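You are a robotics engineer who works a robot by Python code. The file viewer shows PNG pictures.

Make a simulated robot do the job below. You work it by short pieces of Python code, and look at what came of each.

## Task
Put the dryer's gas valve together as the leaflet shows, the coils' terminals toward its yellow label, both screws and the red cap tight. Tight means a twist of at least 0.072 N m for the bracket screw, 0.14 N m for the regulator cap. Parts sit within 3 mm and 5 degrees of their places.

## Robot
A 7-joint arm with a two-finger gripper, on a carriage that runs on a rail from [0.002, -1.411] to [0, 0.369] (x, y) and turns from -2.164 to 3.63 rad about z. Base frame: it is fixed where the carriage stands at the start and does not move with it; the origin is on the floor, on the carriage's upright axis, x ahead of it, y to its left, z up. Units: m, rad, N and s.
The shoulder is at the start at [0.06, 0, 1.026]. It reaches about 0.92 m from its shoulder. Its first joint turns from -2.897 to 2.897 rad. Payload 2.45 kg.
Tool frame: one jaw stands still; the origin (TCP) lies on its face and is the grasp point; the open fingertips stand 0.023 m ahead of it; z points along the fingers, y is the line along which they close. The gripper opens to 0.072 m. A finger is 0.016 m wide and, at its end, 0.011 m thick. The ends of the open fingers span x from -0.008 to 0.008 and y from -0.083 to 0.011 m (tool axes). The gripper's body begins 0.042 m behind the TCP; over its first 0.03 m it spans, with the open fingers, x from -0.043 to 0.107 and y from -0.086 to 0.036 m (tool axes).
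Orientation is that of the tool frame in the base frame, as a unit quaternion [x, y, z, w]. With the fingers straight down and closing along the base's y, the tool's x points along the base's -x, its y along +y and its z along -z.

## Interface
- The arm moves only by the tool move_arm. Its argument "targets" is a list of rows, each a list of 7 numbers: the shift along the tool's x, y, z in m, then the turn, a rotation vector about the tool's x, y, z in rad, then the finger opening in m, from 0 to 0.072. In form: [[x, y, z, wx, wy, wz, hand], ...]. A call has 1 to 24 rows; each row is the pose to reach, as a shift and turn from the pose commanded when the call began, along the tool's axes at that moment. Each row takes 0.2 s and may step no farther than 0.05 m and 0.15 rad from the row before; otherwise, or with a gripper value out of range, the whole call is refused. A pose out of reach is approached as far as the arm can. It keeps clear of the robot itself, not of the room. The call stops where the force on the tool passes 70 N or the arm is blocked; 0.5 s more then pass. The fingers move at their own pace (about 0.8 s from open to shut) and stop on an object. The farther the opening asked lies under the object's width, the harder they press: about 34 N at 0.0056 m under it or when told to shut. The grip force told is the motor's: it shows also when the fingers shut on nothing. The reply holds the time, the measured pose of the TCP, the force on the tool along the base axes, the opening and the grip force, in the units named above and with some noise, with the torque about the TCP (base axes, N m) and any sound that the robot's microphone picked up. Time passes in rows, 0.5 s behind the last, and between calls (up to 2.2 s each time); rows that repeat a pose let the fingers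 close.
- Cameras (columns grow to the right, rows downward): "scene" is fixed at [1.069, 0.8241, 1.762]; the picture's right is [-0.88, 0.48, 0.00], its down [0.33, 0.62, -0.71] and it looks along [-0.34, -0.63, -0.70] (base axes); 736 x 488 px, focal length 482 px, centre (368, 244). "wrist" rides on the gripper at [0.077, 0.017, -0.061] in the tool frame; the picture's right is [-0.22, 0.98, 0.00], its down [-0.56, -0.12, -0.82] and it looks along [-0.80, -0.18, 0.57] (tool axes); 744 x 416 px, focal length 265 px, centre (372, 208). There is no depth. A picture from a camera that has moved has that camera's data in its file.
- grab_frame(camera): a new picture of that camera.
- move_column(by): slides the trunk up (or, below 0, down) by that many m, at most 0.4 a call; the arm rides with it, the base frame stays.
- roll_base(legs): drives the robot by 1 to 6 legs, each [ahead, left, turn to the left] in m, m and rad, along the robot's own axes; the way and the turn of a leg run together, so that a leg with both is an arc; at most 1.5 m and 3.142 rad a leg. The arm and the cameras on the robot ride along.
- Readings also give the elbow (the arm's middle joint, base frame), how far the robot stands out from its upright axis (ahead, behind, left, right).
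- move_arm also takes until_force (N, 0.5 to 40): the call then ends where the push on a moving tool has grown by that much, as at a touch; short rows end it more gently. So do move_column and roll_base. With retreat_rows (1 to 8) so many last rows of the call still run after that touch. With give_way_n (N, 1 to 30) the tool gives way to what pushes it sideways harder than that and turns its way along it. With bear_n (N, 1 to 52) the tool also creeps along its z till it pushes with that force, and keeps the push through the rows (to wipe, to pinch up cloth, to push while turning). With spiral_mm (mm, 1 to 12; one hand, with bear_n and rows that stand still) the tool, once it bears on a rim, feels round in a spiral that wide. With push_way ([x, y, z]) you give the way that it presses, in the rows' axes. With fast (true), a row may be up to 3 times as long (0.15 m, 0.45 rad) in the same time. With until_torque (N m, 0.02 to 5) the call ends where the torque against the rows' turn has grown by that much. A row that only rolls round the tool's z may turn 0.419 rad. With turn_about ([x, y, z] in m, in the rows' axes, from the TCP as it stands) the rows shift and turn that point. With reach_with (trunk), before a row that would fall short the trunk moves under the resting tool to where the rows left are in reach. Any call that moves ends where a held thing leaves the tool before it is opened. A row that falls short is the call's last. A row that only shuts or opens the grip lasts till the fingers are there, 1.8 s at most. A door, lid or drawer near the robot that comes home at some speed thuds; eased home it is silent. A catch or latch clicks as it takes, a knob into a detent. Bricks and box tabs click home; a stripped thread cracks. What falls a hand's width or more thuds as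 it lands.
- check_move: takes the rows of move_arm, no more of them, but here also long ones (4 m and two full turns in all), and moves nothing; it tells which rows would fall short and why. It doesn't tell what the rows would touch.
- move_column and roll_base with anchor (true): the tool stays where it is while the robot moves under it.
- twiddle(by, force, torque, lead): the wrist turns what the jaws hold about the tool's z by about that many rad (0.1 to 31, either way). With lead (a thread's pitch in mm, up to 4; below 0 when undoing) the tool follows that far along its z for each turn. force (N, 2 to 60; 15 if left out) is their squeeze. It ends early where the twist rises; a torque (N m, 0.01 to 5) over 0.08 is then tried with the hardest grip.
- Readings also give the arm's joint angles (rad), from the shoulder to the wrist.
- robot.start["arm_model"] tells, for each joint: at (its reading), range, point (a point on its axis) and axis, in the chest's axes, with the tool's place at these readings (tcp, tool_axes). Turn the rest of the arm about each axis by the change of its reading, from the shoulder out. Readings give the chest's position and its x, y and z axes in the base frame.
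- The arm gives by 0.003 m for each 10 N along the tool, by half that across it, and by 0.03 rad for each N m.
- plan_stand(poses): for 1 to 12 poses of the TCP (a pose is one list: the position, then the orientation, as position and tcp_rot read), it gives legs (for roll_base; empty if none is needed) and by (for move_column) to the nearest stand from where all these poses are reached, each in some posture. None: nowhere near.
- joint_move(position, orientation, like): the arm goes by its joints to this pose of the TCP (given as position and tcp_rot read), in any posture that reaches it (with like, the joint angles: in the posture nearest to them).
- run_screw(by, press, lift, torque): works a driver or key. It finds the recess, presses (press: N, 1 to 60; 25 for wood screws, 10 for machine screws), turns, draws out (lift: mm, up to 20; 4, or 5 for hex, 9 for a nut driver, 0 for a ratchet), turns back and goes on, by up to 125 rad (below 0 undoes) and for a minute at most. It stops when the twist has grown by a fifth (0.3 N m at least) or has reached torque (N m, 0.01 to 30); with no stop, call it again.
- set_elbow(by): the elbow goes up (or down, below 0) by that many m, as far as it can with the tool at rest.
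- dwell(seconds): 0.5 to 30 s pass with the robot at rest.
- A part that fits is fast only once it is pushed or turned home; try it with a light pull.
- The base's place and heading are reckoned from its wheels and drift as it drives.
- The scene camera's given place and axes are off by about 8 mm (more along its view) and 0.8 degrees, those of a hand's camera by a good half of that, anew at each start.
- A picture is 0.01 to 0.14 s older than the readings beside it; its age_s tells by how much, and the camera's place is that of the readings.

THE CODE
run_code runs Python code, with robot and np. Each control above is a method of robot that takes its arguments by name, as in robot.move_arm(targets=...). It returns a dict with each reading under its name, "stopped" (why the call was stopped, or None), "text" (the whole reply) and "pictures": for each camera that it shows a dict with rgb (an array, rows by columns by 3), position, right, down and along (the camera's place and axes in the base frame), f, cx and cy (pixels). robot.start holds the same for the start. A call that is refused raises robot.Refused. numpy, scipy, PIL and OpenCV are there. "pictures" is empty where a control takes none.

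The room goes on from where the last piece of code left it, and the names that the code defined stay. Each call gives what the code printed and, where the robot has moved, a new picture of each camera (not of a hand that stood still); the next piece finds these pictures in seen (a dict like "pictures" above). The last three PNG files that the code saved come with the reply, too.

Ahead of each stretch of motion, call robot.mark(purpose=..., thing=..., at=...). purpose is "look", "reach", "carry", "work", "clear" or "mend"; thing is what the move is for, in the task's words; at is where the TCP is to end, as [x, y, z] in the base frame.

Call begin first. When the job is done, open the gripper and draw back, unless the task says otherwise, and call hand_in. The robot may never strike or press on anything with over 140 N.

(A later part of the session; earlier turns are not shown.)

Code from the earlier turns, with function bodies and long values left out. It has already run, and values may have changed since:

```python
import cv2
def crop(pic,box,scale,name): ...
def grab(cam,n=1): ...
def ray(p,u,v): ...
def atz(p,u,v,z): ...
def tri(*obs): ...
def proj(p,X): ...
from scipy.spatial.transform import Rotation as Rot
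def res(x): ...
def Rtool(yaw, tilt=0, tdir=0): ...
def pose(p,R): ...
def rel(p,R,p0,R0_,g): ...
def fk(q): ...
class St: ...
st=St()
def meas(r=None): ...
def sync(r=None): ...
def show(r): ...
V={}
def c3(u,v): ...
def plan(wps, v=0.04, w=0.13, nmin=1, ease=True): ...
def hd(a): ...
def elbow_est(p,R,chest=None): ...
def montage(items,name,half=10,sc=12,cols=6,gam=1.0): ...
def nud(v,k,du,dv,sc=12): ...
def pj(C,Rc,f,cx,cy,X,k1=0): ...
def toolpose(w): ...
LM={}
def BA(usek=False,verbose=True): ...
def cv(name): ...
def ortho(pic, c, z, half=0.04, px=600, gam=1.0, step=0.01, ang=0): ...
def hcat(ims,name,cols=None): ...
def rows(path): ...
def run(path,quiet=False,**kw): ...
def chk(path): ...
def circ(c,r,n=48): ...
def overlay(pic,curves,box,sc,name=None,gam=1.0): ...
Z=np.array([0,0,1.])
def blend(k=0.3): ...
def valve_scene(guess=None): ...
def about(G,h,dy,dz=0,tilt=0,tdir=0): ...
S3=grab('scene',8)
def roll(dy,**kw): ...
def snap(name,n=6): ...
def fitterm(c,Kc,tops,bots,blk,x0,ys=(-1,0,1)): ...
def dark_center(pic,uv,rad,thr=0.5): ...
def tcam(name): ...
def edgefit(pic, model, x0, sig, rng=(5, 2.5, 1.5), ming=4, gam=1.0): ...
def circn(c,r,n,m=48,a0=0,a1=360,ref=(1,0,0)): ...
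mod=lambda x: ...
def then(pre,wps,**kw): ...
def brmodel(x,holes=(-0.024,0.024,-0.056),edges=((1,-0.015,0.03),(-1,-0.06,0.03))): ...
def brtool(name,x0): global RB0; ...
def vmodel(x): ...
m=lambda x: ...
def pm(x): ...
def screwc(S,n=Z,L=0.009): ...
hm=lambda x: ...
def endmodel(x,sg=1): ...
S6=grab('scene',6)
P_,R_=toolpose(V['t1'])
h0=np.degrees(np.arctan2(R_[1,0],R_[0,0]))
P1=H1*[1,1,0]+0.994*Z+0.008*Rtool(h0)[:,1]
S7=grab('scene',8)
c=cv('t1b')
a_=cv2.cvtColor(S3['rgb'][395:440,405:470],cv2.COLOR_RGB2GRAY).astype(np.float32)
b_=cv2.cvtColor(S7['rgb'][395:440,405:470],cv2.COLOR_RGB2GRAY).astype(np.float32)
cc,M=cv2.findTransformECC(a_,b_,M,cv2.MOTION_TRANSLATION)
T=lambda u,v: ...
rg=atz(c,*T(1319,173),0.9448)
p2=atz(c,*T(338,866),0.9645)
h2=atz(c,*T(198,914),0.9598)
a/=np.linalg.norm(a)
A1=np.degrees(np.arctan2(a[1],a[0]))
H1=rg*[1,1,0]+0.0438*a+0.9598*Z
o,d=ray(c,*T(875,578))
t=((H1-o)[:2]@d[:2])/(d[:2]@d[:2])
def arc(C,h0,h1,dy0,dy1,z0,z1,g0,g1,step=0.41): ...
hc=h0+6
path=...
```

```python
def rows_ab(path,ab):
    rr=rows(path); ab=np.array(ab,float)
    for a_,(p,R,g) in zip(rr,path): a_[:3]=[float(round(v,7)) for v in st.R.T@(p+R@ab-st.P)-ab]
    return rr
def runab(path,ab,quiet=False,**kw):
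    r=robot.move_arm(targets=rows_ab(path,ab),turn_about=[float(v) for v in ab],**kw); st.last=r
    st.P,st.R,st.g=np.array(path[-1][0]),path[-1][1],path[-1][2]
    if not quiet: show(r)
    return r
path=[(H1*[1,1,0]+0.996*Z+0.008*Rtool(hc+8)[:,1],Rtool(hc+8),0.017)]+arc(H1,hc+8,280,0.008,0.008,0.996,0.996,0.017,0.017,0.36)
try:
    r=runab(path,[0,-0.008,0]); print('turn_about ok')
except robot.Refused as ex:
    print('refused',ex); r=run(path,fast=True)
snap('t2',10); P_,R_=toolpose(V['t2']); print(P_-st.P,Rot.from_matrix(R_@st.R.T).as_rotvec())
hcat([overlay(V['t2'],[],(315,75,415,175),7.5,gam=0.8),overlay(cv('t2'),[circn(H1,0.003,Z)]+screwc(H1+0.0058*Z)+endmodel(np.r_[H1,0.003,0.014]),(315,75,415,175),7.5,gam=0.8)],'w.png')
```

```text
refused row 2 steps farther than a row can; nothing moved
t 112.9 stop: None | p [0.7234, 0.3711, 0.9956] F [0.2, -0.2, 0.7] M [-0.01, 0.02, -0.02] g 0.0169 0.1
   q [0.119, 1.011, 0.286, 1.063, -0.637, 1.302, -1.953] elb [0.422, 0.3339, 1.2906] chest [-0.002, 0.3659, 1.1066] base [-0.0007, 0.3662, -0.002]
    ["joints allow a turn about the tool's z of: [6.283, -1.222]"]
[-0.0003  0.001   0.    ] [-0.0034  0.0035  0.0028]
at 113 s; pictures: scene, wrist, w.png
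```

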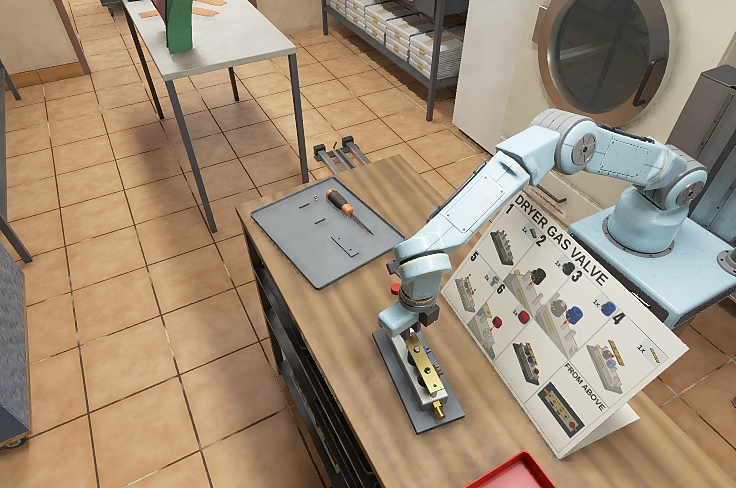

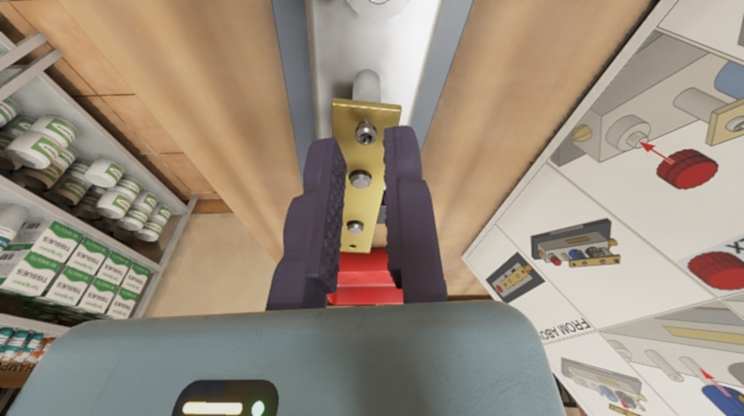

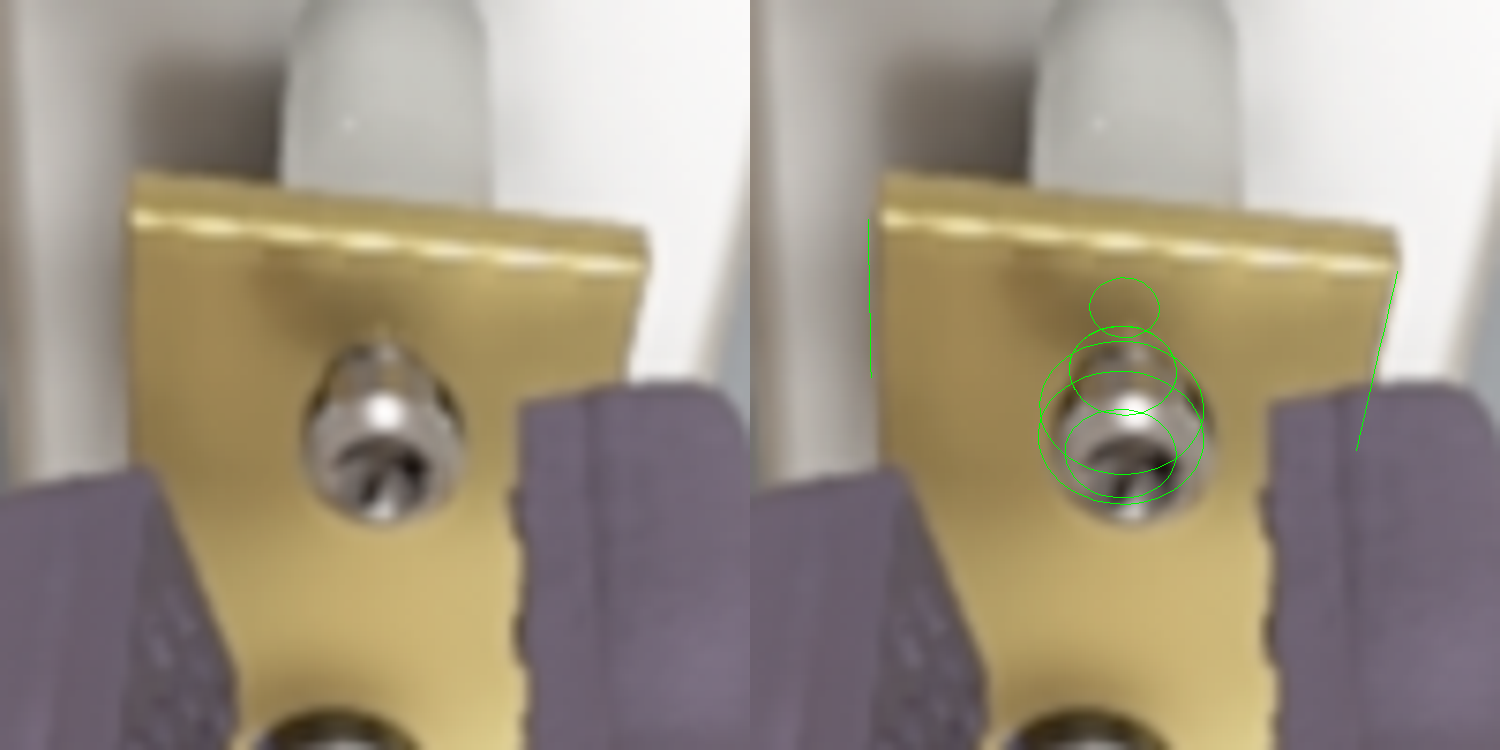

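```python
hd1,er=tri((cv('t1b'),*T(875,578)),(cv('t2'),315+384/7.5,75+460/7.5)); print(hd1,er)
Hs=atz(cv('t2'),315+384/7.5,75+460/7.5,hd1[2]); print(Hs)
st.P=P_.copy(); st.R=Rot.from_rotvec(0.6*Rot.from_matrix(R_@st.R.T).as_rotvec()).as_matrix()@st.R
sc=St(); sc.C=Hs.copy(); sc.z=Hs[2]+0.0202
def axis_torque(r,dy=0.004):
    P,R=meas(r); rr=-dy*R[:,1]; F=np.array(r['force']); return r['moment'][2]-np.cross(rr,F)[2]
def at(h,dy,z,g): R=Rtool(h); return (np.array([sc.C[0],sc.C[1],z])+dy*R[:,1],R,g)
robot.mark(purpose='work',thing='bracket screw',at=[float(v) for v in at(280,0.004,sc.z-0.003,0)[0]])
r=run([at(280,0.007,sc.z+0.003,0.017),at(280,0.005,sc.z,0.013),at(280,0.0042,sc.z,0.013),at(280,0.0042,sc.z,0.0052)]); snap('t3',10)
ims=[overlay(V['t3'],[],(325,95,425,175),7.5,gam=0.8)]
if 0.007<r['grip_width']<0.0095 and np.linalg.norm(r['force'])<8:
    path=arc(sc.C,280,100,0.0042,0.0042,sc.z,sc.z-0.0004,0.0052,0.0052,0.147)
    r=runab(path,[0,-0.0042,0],until_torque=0.12); print(axis_torque(r),meas()[0]-st.P); snap('t4',10)
    ims.append(overlay(V['t4'],[],(325,95,425,175),7.5,gam=0.8))
hcat(ims,'w.png')
```

```text
[0.7315 0.3732 0.965 ] [0.0006, 0.0006]
[0.7314 0.3739 0.965 ]
t 114.5 stop: None | p [0.7277, 0.3726, 0.984] F [0.0, -0.2, 0.2] M [-0.01, -0.04, 0.01] g 0.008 22.1
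   q [0.115, 1.033, 0.286, 1.051, -0.634, 1.286, -1.941] elb [0.4239, 0.3327, 1.2824] chest [-0.0021, 0.3659, 1.1066] base [-0.0007, 0.3662, -0.002]
    ["joints allow a turn about the tool's z of: [6.283, -1.222]"]
t 119.4 stop: None | p [0.7356, 0.3712, 0.9836] F [-1.4, -3.9, -0.5] M [-0.09, 0.01, 0.02] g 0.008 22.2
   q [-0.182, 1.073, -0.405, 0.997, 0.014, 1.342, 0.833] elb [0.4293, 0.4177, 1.2717] chest [-0.002, 0.3656, 1.1066] base [-0.0007, 0.3662, -0.002]
    ["joints allow a turn about the tool's z of: [3.142, -4.363]"]
0.0055478408893382125 [ 0.0001 -0.0035 -0.0012]
at 119 s; pictures: scene, wrist, w.png
```

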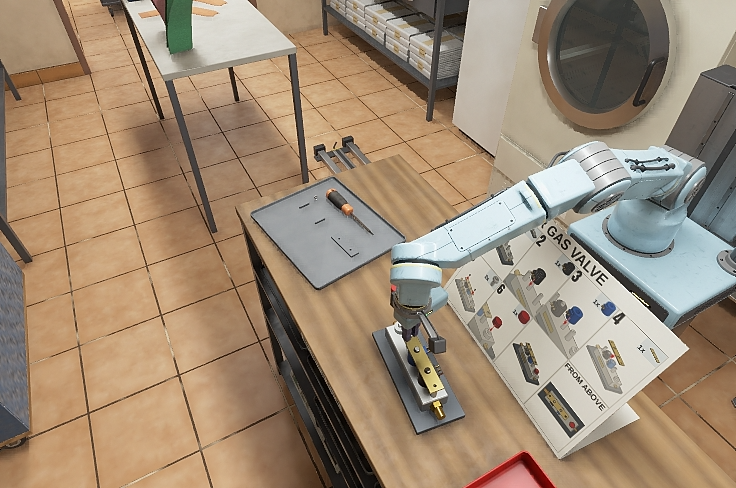

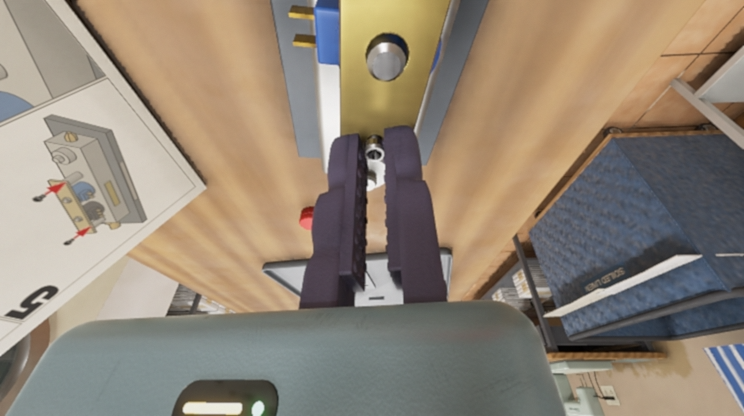

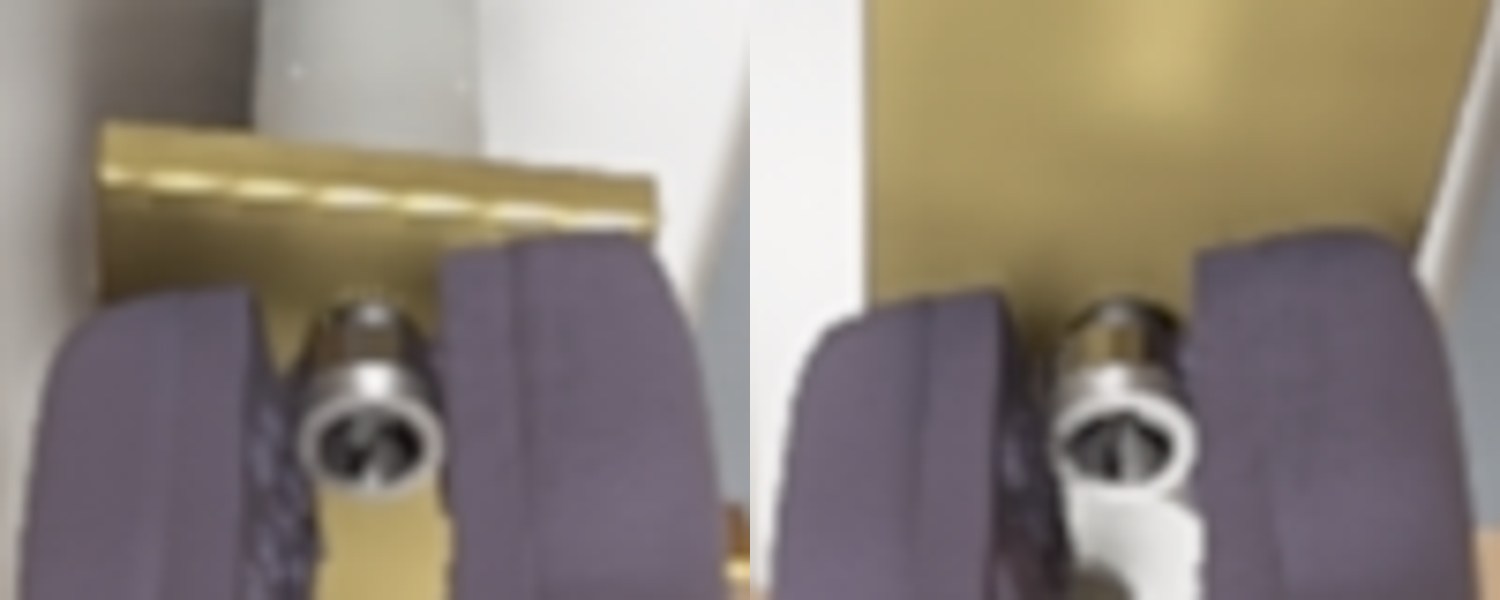

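```python
sc.C=sc.C+np.array([0,-0.0008,0]); sc.h=100
def heading(R): return np.degrees(np.arctan2(R[1,0],R[0,0]))%360
def regrip(hs,z,g,r0=0.0042,ro=0.008):
    path=[(st.P,st.R,2*r0+0.005)]+arc(sc.C,sc.h,sc.h+8,r0,ro,z,z+0.001,2*ro,2*ro)+arc(sc.C,sc.h+8,hs-8,ro,ro,z+0.001,z+0.001,2*ro,2*ro,0.41)+[at(hs,r0+0.002,z+0.0003,2*r0+0.006),at(hs,r0,z,2*r0+0.004),at(hs,r0,z,g)]
    r=robot.move_arm(targets=rows(path),fast=True); st.last=r; st.P,st.R,st.g=path[-1]; sc.h=hs
    print('grip t',r['t'],r['stopped'],'F',r['force'],'w',r['grip_width'],r['grip_force'],'d',meas()[0]-st.P,'elb',r['elbow'][2]); return r
def stroke(he,z,dz,r0=0.0042,step=0.147,tq=0.07):
    hs=sc.h; path=arc(sc.C,hs,he,r0,r0,z,z-dz,st.g,st.g,step)
    kw=dict(fast=True) if step>0.15 else {}
    if tq: kw['until_torque']=tq
    r=runab(path,[0,-r0,0],quiet=True,**kw); sc.h=he
    if r['stopped']:
        sc.h=heading(meas()[1]); st.P,st.R,_=at(sc.h,r0,z-dz*(hs-sc.h)/(hs-he),0)
    print('turn t',r['t'],r['stopped'],'h',round(sc.h),'F',r['force'],'M',r['moment'],'T',round(axis_torque(r,r0),3),'w',r['grip_width'],r['grip_force'],'d',meas()[0]-st.P,'elb',r['elbow'][2],[l for l in r['text'].split('\n') if 'sound' in l or 'hear' in l]); return r
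ims=[]
for i in range(3):
    r=regrip(280,0.9847,0.006); ims.append(overlay(grab('wrist',6),[],(345,110,405,170),8,gam=0.8))
    if r['stopped'] or not(0.007<r['grip_width']<0.0095) or np.linalg.norm(r['force'])>8: break
    r=stroke(100,0.9847,0.0004,step=0.2); ims.append(overlay(grab('wrist',6),[],(345,110,405,170),8,gam=0.8))
    if r['stopped'] or not(0.007<r['grip_width']<0.0095) or np.linalg.norm(r['force'])>8 or abs(axis_torque(r))>0.06: break
hcat(ims[0::2]+ims[1::2],'w.png',3)
```

```text
grip t 122.3 None F [-1.0, -1.9, 0.0] w 0.008 17.3 d [ 0.0004 -0.003  -0.0016] elb 1.2816
turn t 125.9 None h 100 F [-3.5, -0.4, 0.1] M [0.04, 0.02, -0.01] T -0.009 w 0.008 23.1 d [-0.     -0.0009 -0.001 ] elb 1.2692 []
grip t 128.6 None F [-0.6, -0.2, 0.0] w 0.0084 10.7 d [-0.0006 -0.0016 -0.0024] elb 1.2826
turn t 133.0 None h 100 F [-1.7, -3.2, 0.4] M [0.0, -0.02, 0.01] T -0.002 w 0.0078 24.5 d [ 0.0004 -0.003  -0.0007] elb 1.2719 []
grip t 136.1 None F [1.7, 1.1, 0.3] w 0.0078 21.9 d [-0.0004 -0.001  -0.0004] elb 1.2797
turn t 139.7 None h 100 F [0.6, -2.2, 0.5] M [-0.07, -0.03, 0.0] T -0.01 w 0.0078 24.4 d [-0.0005 -0.001  -0.0014] elb 1.2712 []
at 140 s; pictures: scene, wrist, w.png
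```

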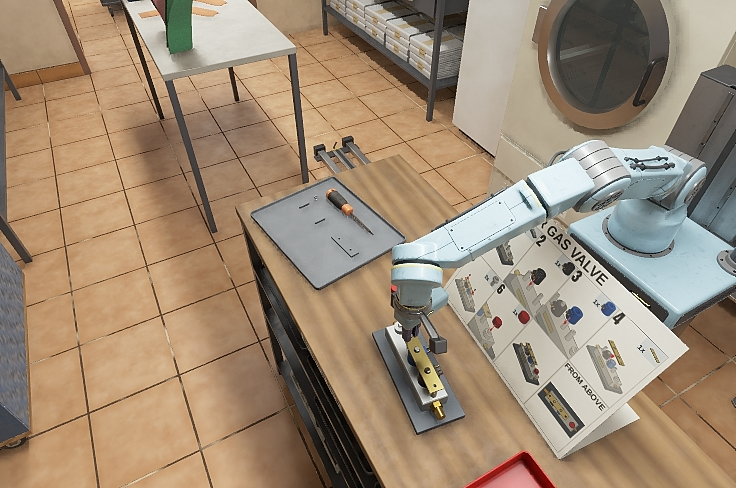

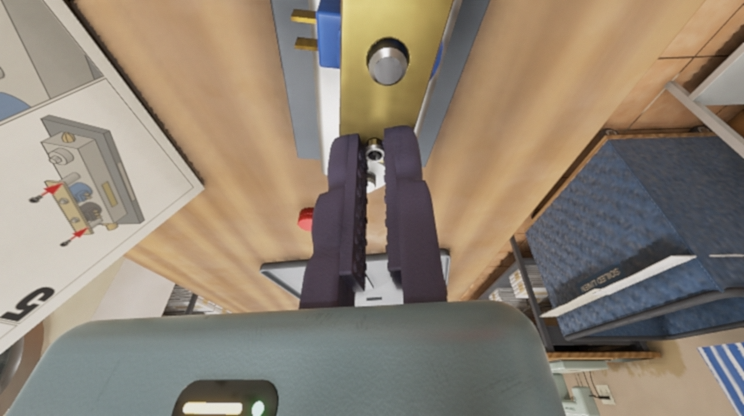

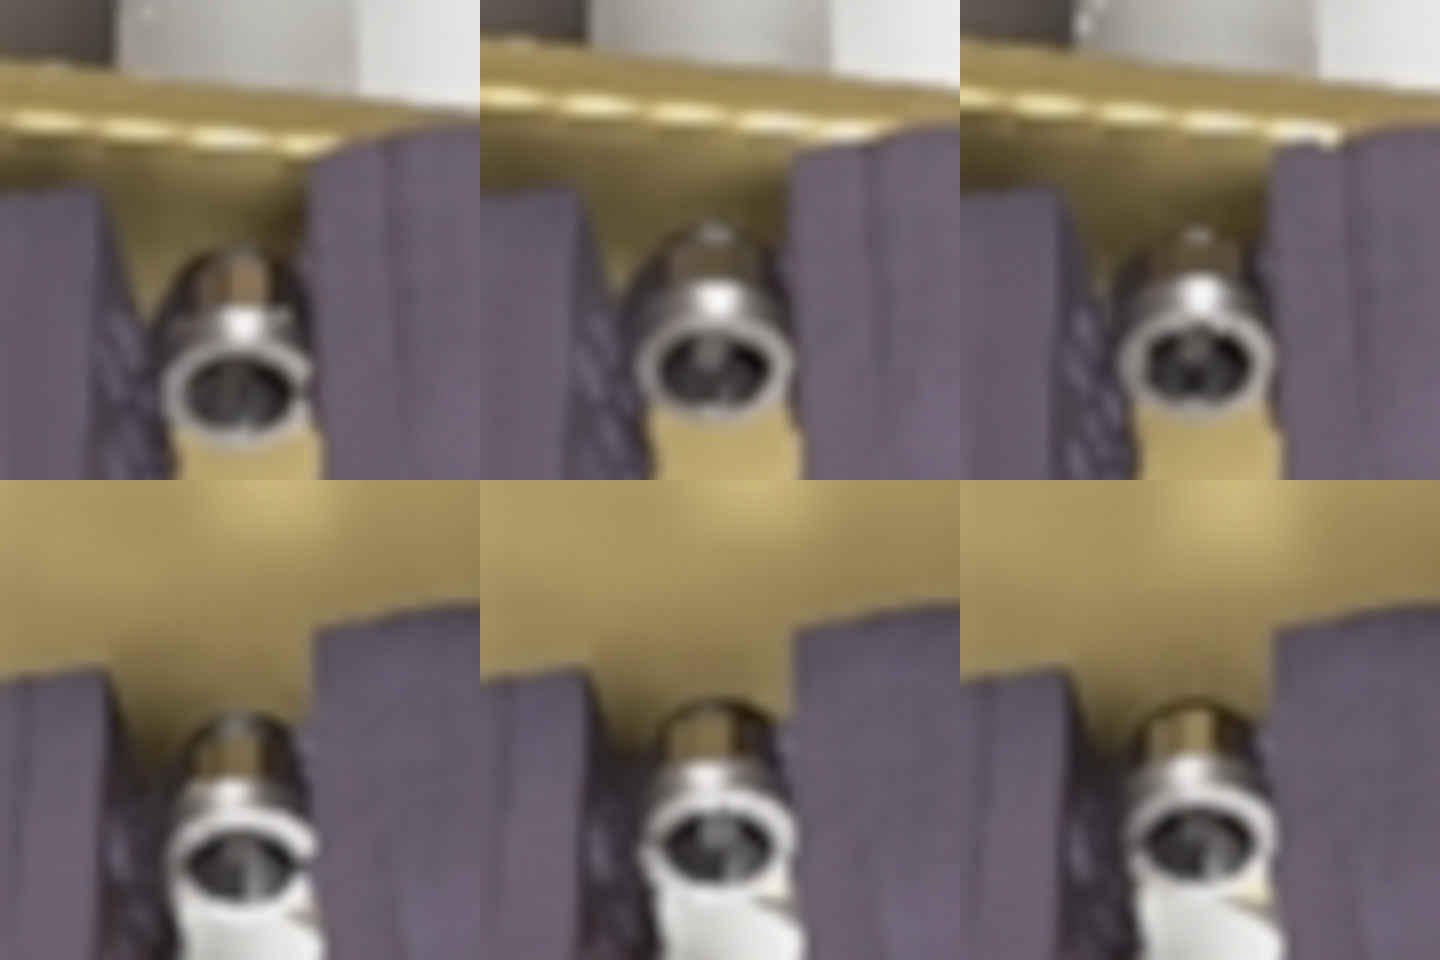

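```python
sc.C=sc.C+np.array([-0.0002,-0.0002,0])
def strokes(n,z,g=0.006,step=0.2,tq=0.07,hs=280,he=100,dz=0.0004):
    ims=[]
    for i in range(n):
        zz=z[i] if isinstance(z,(list,tuple)) else z
        r=regrip(hs,zz,g); ims.append(overlay(grab('wrist',6),[],(345,110,405,170),8,gam=0.8))
        if r['stopped'] or not(0.007<r['grip_width']<0.0095) or np.linalg.norm(r['force'])>8: break
        r=stroke(he,zz,dz,step=step,tq=tq); ims.append(overlay(grab('wrist',6),[],(345,110,405,170),8,gam=0.8))
        if r['stopped'] or not(0.007<r['grip_width']<0.0095) or np.linalg.norm(r['force'])>8 or abs(axis_torque(r))>0.05: break
    hcat(ims[0::2]+ims[1::2],'w.png',(len(ims)+1)//2); return r
r=strokes(3,0.9847)
```

```text
grip t 142.4 None F [0.2, 0.0, 0.3] w 0.0085 11.8 d [ 0.0004 -0.0024 -0.0011] elb 1.2834
turn t 147.6 None h 100 F [-0.3, -2.8, 0.4] M [-0.01, 0.03, 0.03] T 0.019 w 0.008 24.1 d [ 0.0004 -0.0017  0.0002] elb 1.2698 []
grip t 150.3 None F [-0.1, 0.1, 0.6] w 0.0084 9.9 d [ 0.0005 -0.0016  0.0003] elb 1.2815
turn t 153.9 None h 100 F [-2.6, -0.9, -0.5] M [-0.01, 0.04, 0.02] T 0.018 w 0.0082 24.1 d [-0.0002 -0.0007 -0.0014] elb 1.2687 []
grip t 156.8 None F [0.7, 0.4, 0.2] w 0.0086 18.5 d [ 0.0001 -0.001  -0.0003] elb 1.2839
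turn t 161.5 None h 100 F [0.0, -1.8, -0.1] M [-0.02, 0.05, 0.06] T 0.053 w 0.0082 23.2 d [ 0.0015 -0.0005 -0.0013] elb 1.2713 []
at 162 s; pictures: scene, wrist, w.png
```

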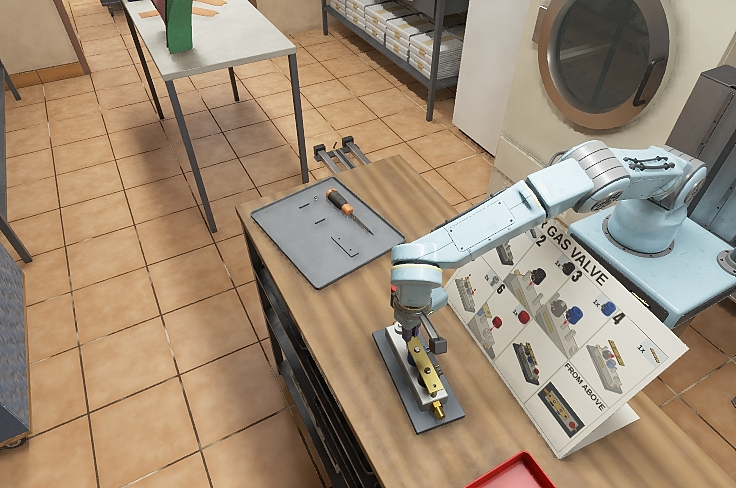

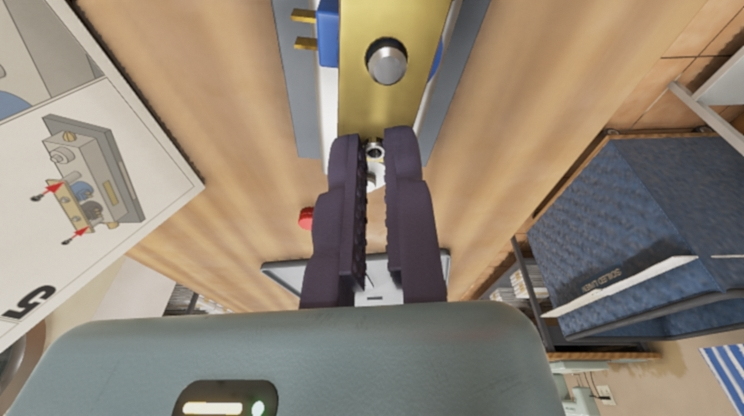

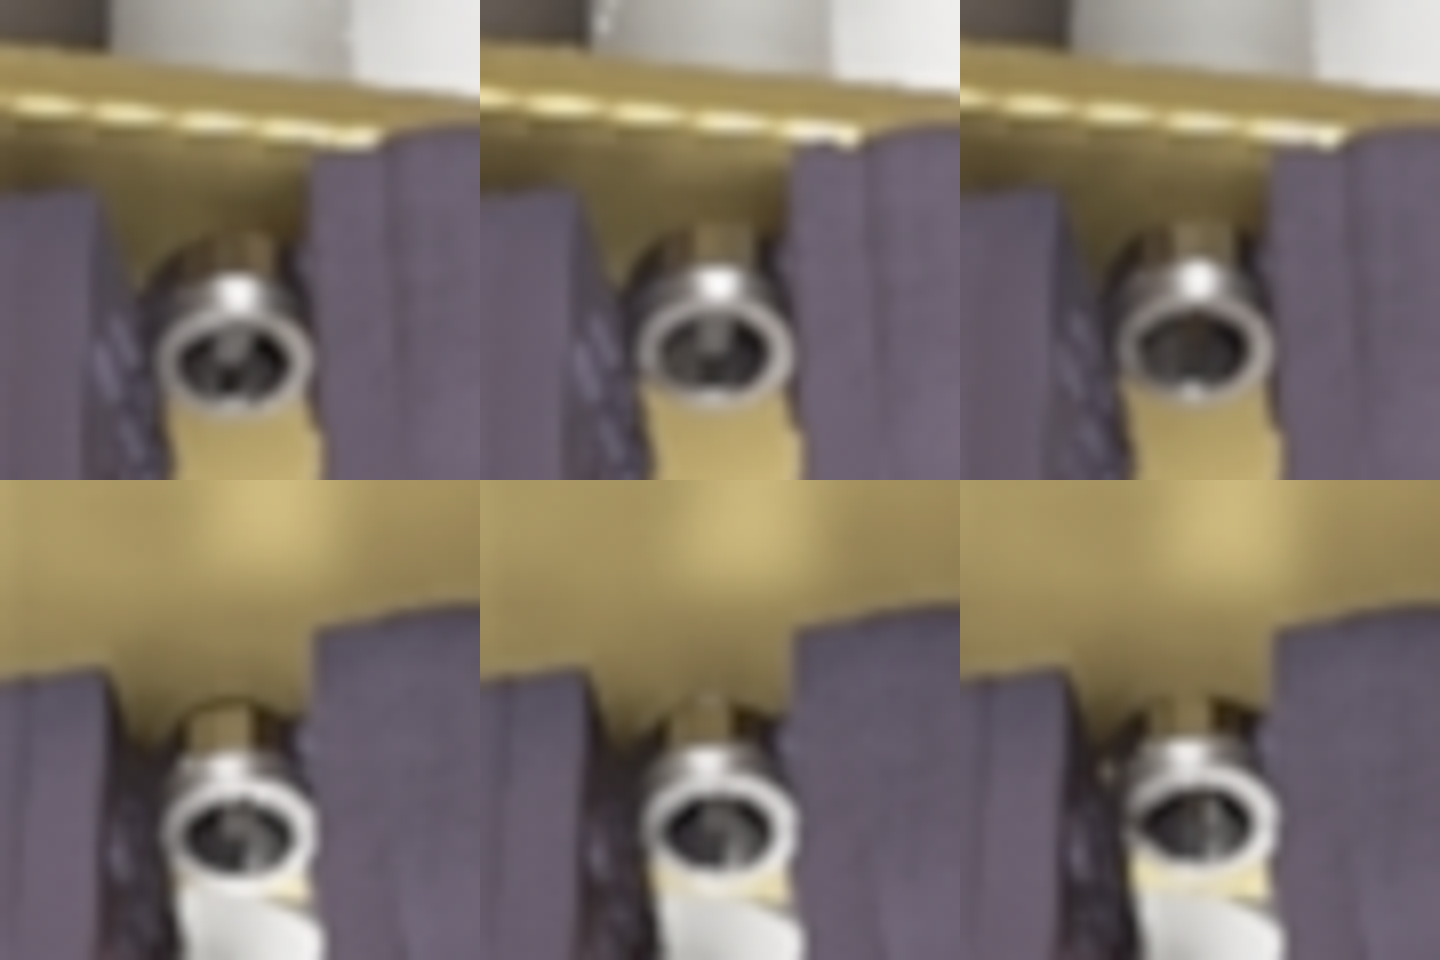

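```python
r=stroke(62,0.9843,0.0,step=0.07,tq=0.075)
def feel(n=4,r0=0.0042):
    Ts=[]
    for i in range(n):
        r=robot.dwell(seconds=0.5); st.last=r; Ts.append(axis_torque(r,r0))
    print('T',np.round(Ts,3),np.mean(Ts),r['text'].split('\n')[-2:]); return np.mean(Ts)
feel(1)
overlay(grab('wrist',6),[],(345,110,405,170),10,'w.png',gam=0.8)
```

```text
turn t 164.7 None h 62 F [0.3, -0.9, 0.2] M [0.01, -0.01, 0.03] T 0.027 w 0.0082 22.7 d [-0.0003 -0.0017 -0.0014] elb 1.2611 []
T [0.021] 0.021068760717381025 ['chest position: [-0.0021, 0.3658, 1.1066]', 'chest axes: [[1.0, -0.0037, 0.0001], [0.0037, 1.0, 0.0001], [-0.0001, -0.0001, 1.0]]']
at 165 s; pictures: scene, wrist, w.png
```

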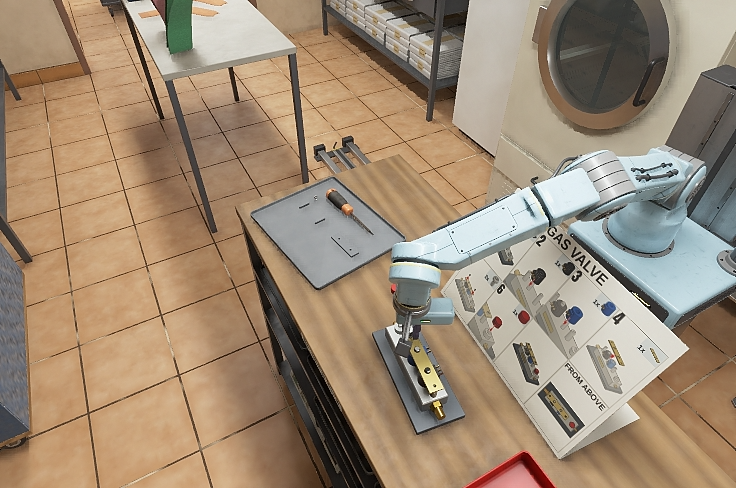

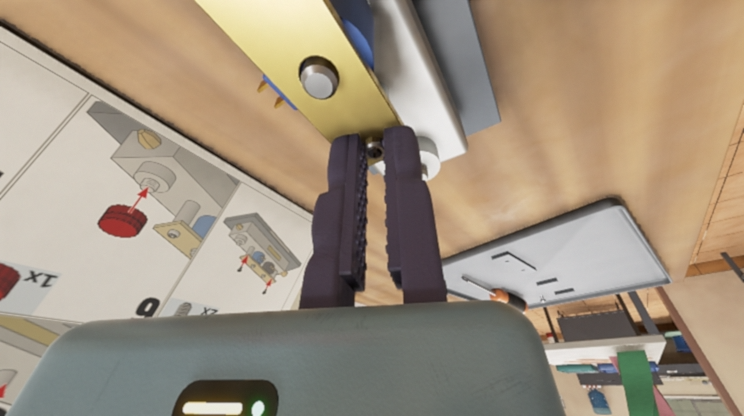

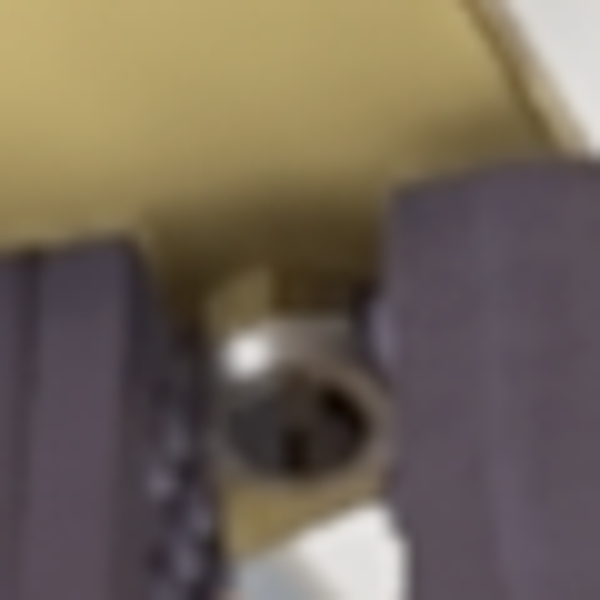

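```python
r=strokes(2,0.9845,g=0.0055,step=0.147,tq=0.09,dz=0.0002)
```

```text
grip t 168.4 None F [1.4, 0.6, 0.9] w 0.0082 19.8 d [ 0.0004 -0.0011 -0.0002] elb 1.2822
turn t 173.2 None h 100 F [0.1, -1.6, 0.2] M [-0.07, 0.0, -0.02] T -0.027 w 0.0074 21.5 d [ 0.0004 -0.0019  0.0009] elb 1.2704 []
grip t 176.2 None F [0.4, 1.7, 1.3] w 0.0081 21.7 d [-0.0001 -0.0012  0.0001] elb 1.2796
turn t 183.4 None h 100 F [0.1, -1.9, 0.7] M [-0.04, 0.07, 0.06] T 0.052 w 0.0081 25.4 d [ 0.0008 -0.0017 -0.0004] elb 1.2687 []
at 183 s; pictures: scene, wrist, w.png
```

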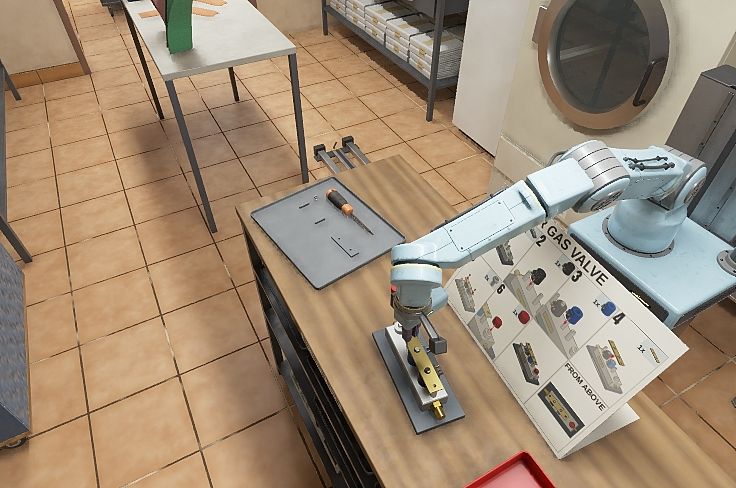

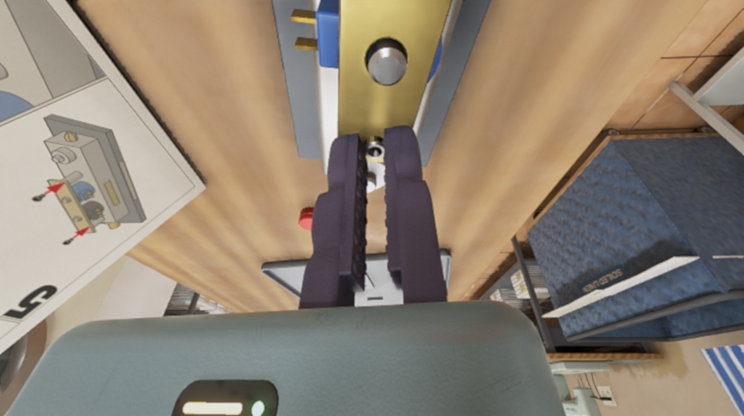

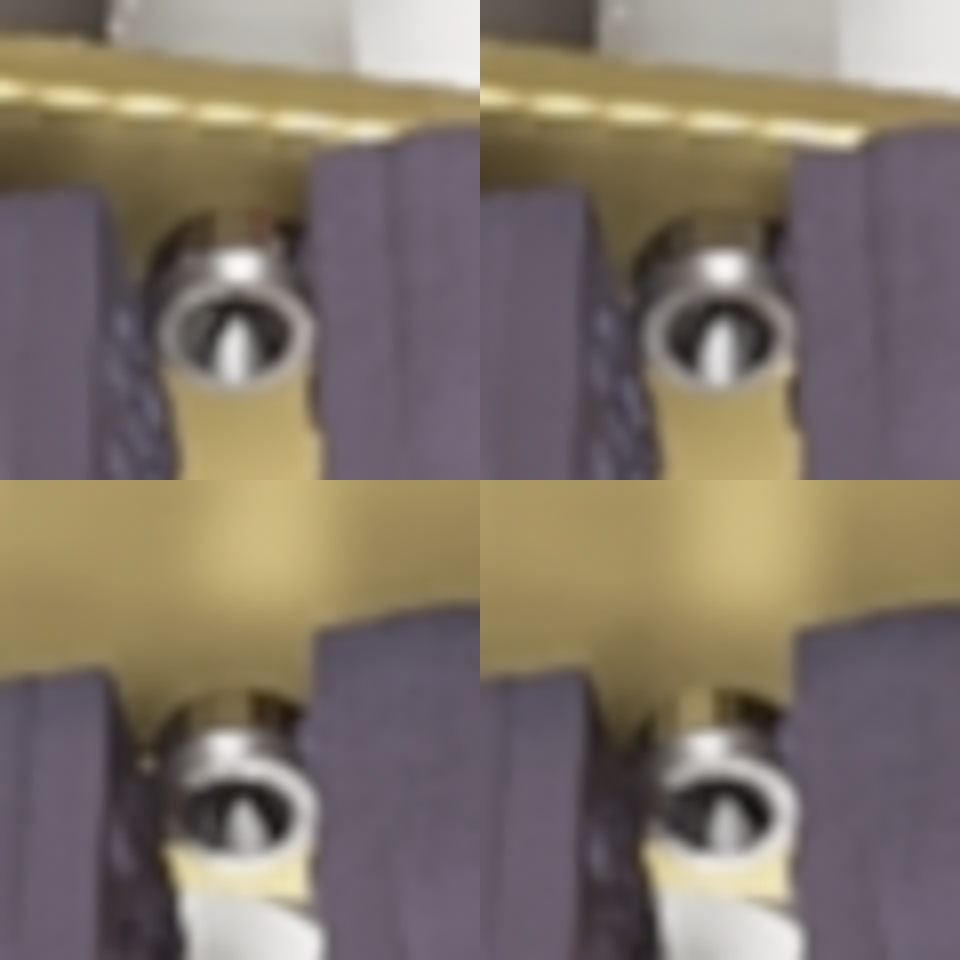

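```python
r=strokes(1,0.9841,g=0.005,step=0.147,tq=0.09,dz=0.0001,he=125)
```

```text
grip t 186.6 None F [1.2, -0.5, 2.8] w 0.0081 23.2 d [ 0.0002 -0.0017  0.0001] elb 1.2809
turn t 194.4 None h 125 F [0.5, -0.2, 0.8] M [-0.04, -0.03, 0.05] T 0.048 w 0.0077 22.8 d [-0.0007 -0.0009  0.0002] elb 1.2753 []
at 194 s; pictures: scene, wrist, w.png
```

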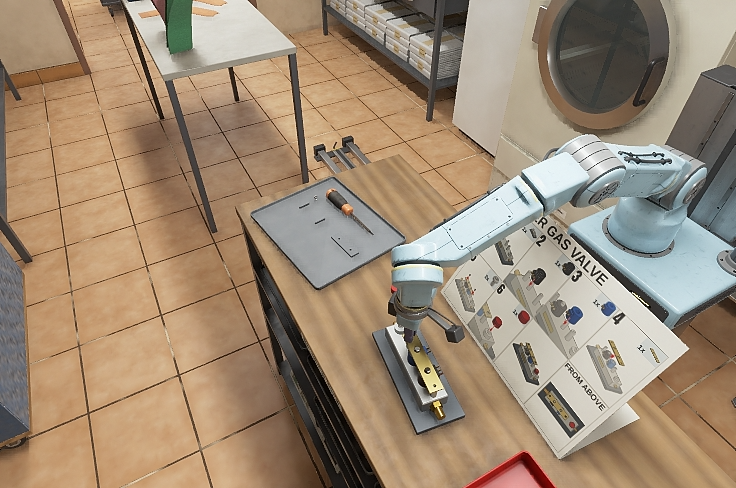

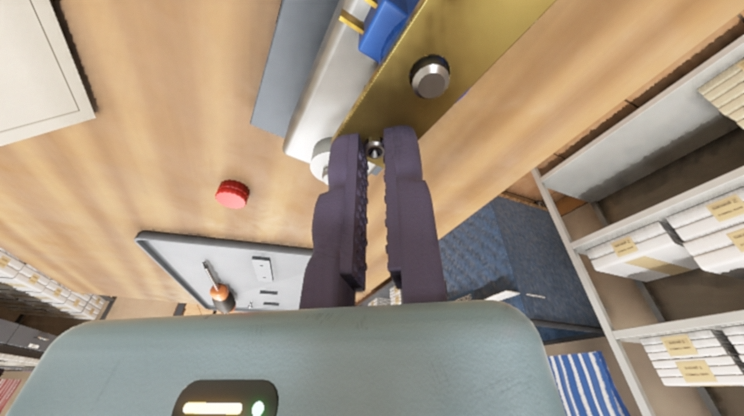

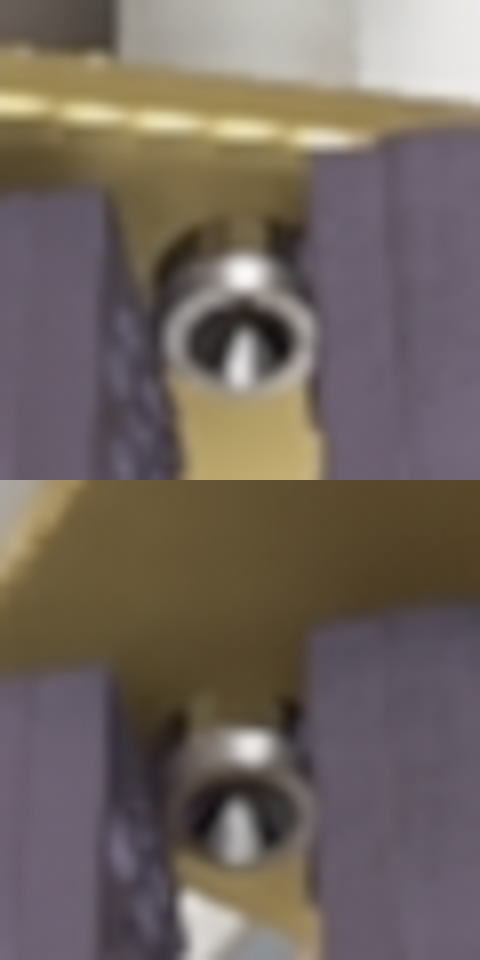

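```python
r=stroke(70,0.9842,0.0,step=0.12,tq=0.09); feel(2)
overlay(grab('wrist',6),[],(345,110,405,170),10,'w.png',gam=0.7); print(r['text'])
```

```text
turn t 196.3 None h 70 F [-0.6, 1.0, 0.2] M [0.0, -0.02, -0.03] T -0.027 w 0.0079 23.9 d [ 0.0014 -0.0012 -0.0014] elb 1.2631 []
T [0.043 0.014] 0.028707916433087413 ['chest position: [-0.0021, 0.3659, 1.1066]', 'chest axes: [[1.0, -0.0037, 0.0], [0.0037, 1.0, 0.0], [0.0, 0.0, 1.0]]']
t: 196.3
position: [0.7365, 0.3703, 0.9828]
tcp_rot: [0.82, 0.572, -0.002, -0.002]
force: [-0.6, 1.0, 0.2]
moment: [0.0, -0.02, -0.03]
grip_width: 0.0079
grip_force: 23.9
joint angles: [-0.215, 1.093, -0.501, 0.99, 0.094, 1.377, 1.29]
elbow: [0.4302, 0.4273, 1.2631]
joints allow a turn about the tool's z of: [2.618, -4.887]
trunk travel left (down, up): [-0.59, 0.0]
robot x, y, heading: [-0.0007, 0.3662, -0.002]
stands out: [0.805, 0.228, 0.225, 1.988]
chest position: [-0.0022, 0.3659, 1.1066]
chest axes: [[1.0, -0.0037, 0.0001], [0.0037, 1.0, 0.0], [-0.0001, 0.0, 1.0]]
at 197 s; pictures: scene, wrist, w.png
```

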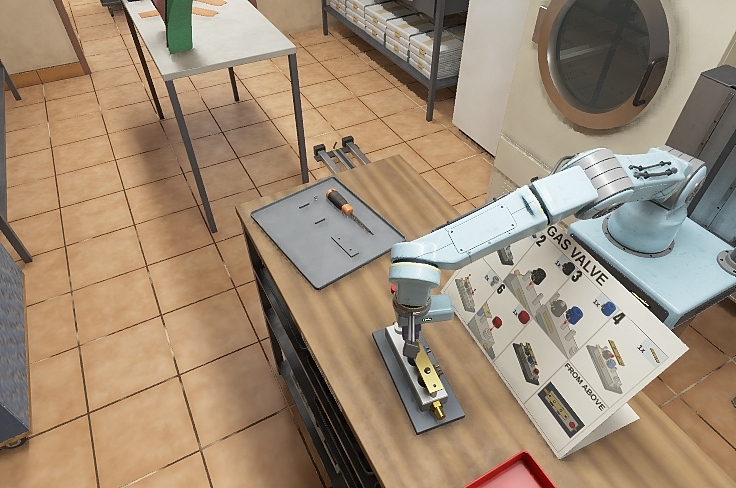

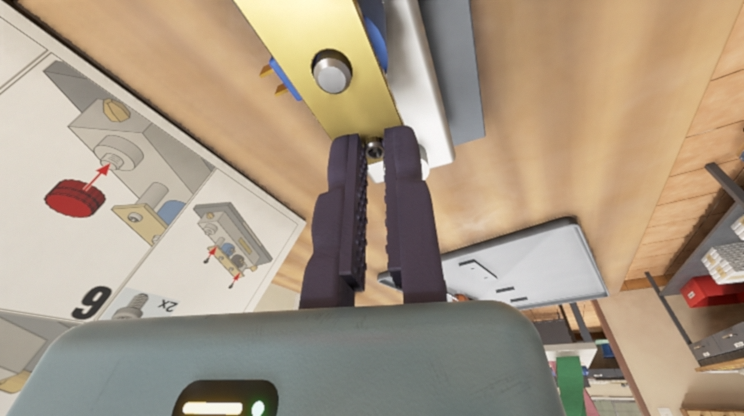

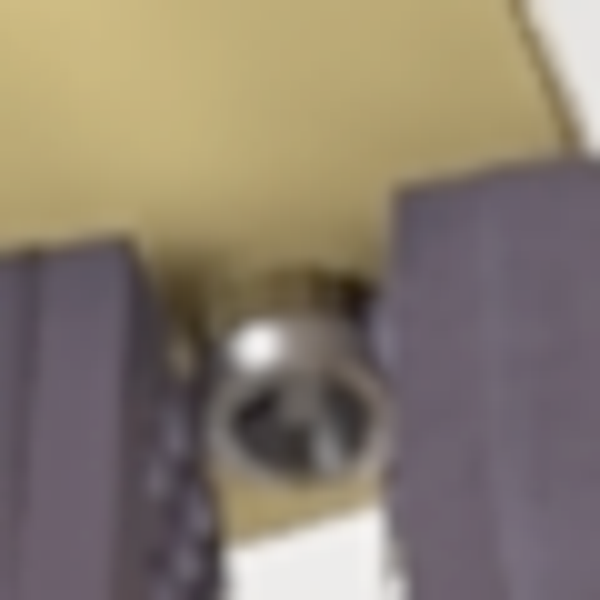

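```python
r=strokes(2,0.9847,g=0.005,step=0.147,tq=0.09,dz=0.0001,he=85)
```

```text
grip t 200.8 None F [1.0, 0.7, -0.7] w 0.0079 24.8 d [ 0.0007 -0.0016 -0.0013] elb 1.281
turn t 209.5 None h 85 F [-0.9, 0.0, 0.3] M [0.0, 0.07, 0.06] T 0.06 w 0.0079 24.0 d [ 0.001  -0.0011 -0.0002] elb 1.2677 []
at 209 s; pictures: scene, wrist, w.png
```

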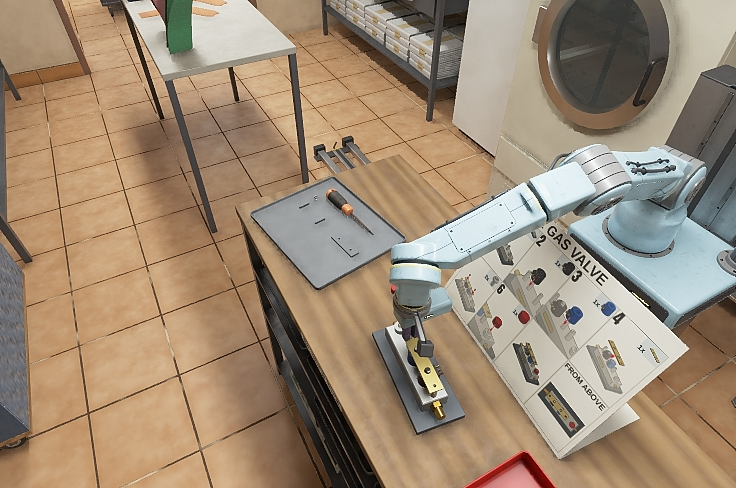

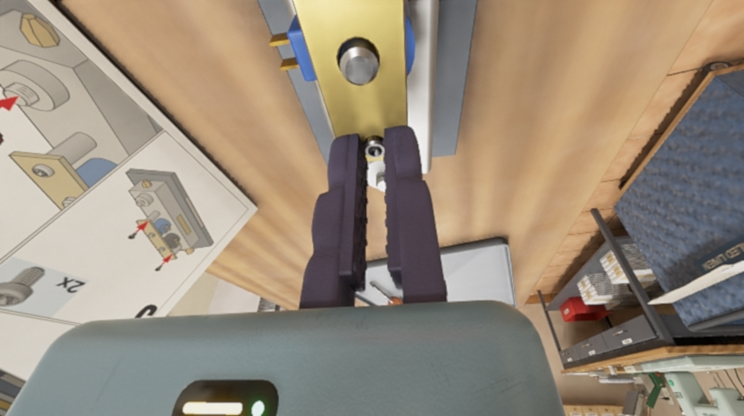

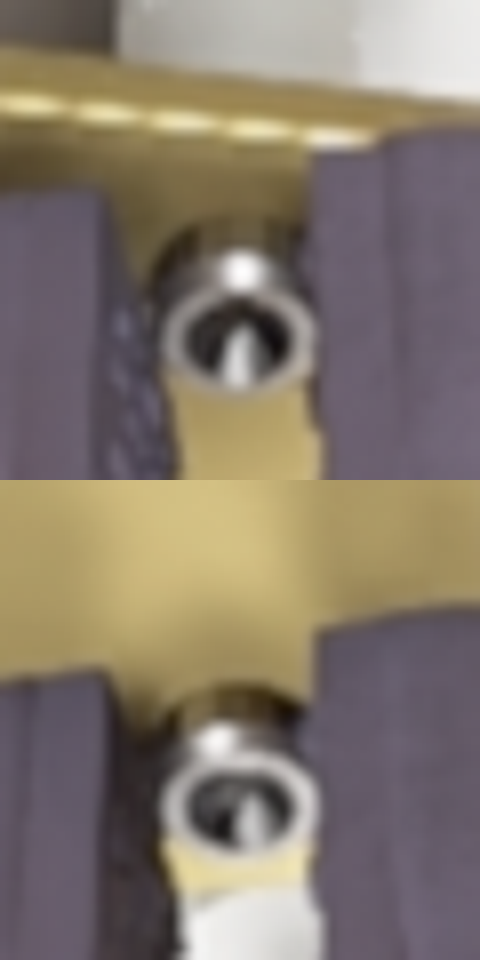

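```python
r=regrip(190,0.9846,0.0); ims=[overlay(grab('wrist',8),[],(355,125,395,165),15,gam=0.7)]
r=stroke(130,0.9846,0.0,step=0.09,tq=0.085); ims.append(overlay(grab('wrist',8),[],(355,125,395,165),15,gam=0.7)); feel(3); hcat(ims,'w.png')
```

```text
grip t 211.8 None F [0.7, -1.1, 2.7] w 0.0077 34.1 d [-0.0007 -0.0029 -0.0001] elb 1.2827
turn t 215.8 None h 130 F [0.2, 0.0, 2.8] M [-0.01, 0.02, 0.04] T 0.039 w 0.0087 34.4 d [ 0.0012 -0.0022  0.0004] elb 1.2756 []
T [ 0.009 -0.006 -0.014] -0.0037301417031359776 ['chest position: [-0.0022, 0.3658, 1.1066]', 'chest axes: [[1.0, -0.0037, 0.0001], [0.0037, 1.0, 0.0], [-0.0001, 0.0, 1.0]]']
at 217 s; pictures: scene, wrist, w.png
```

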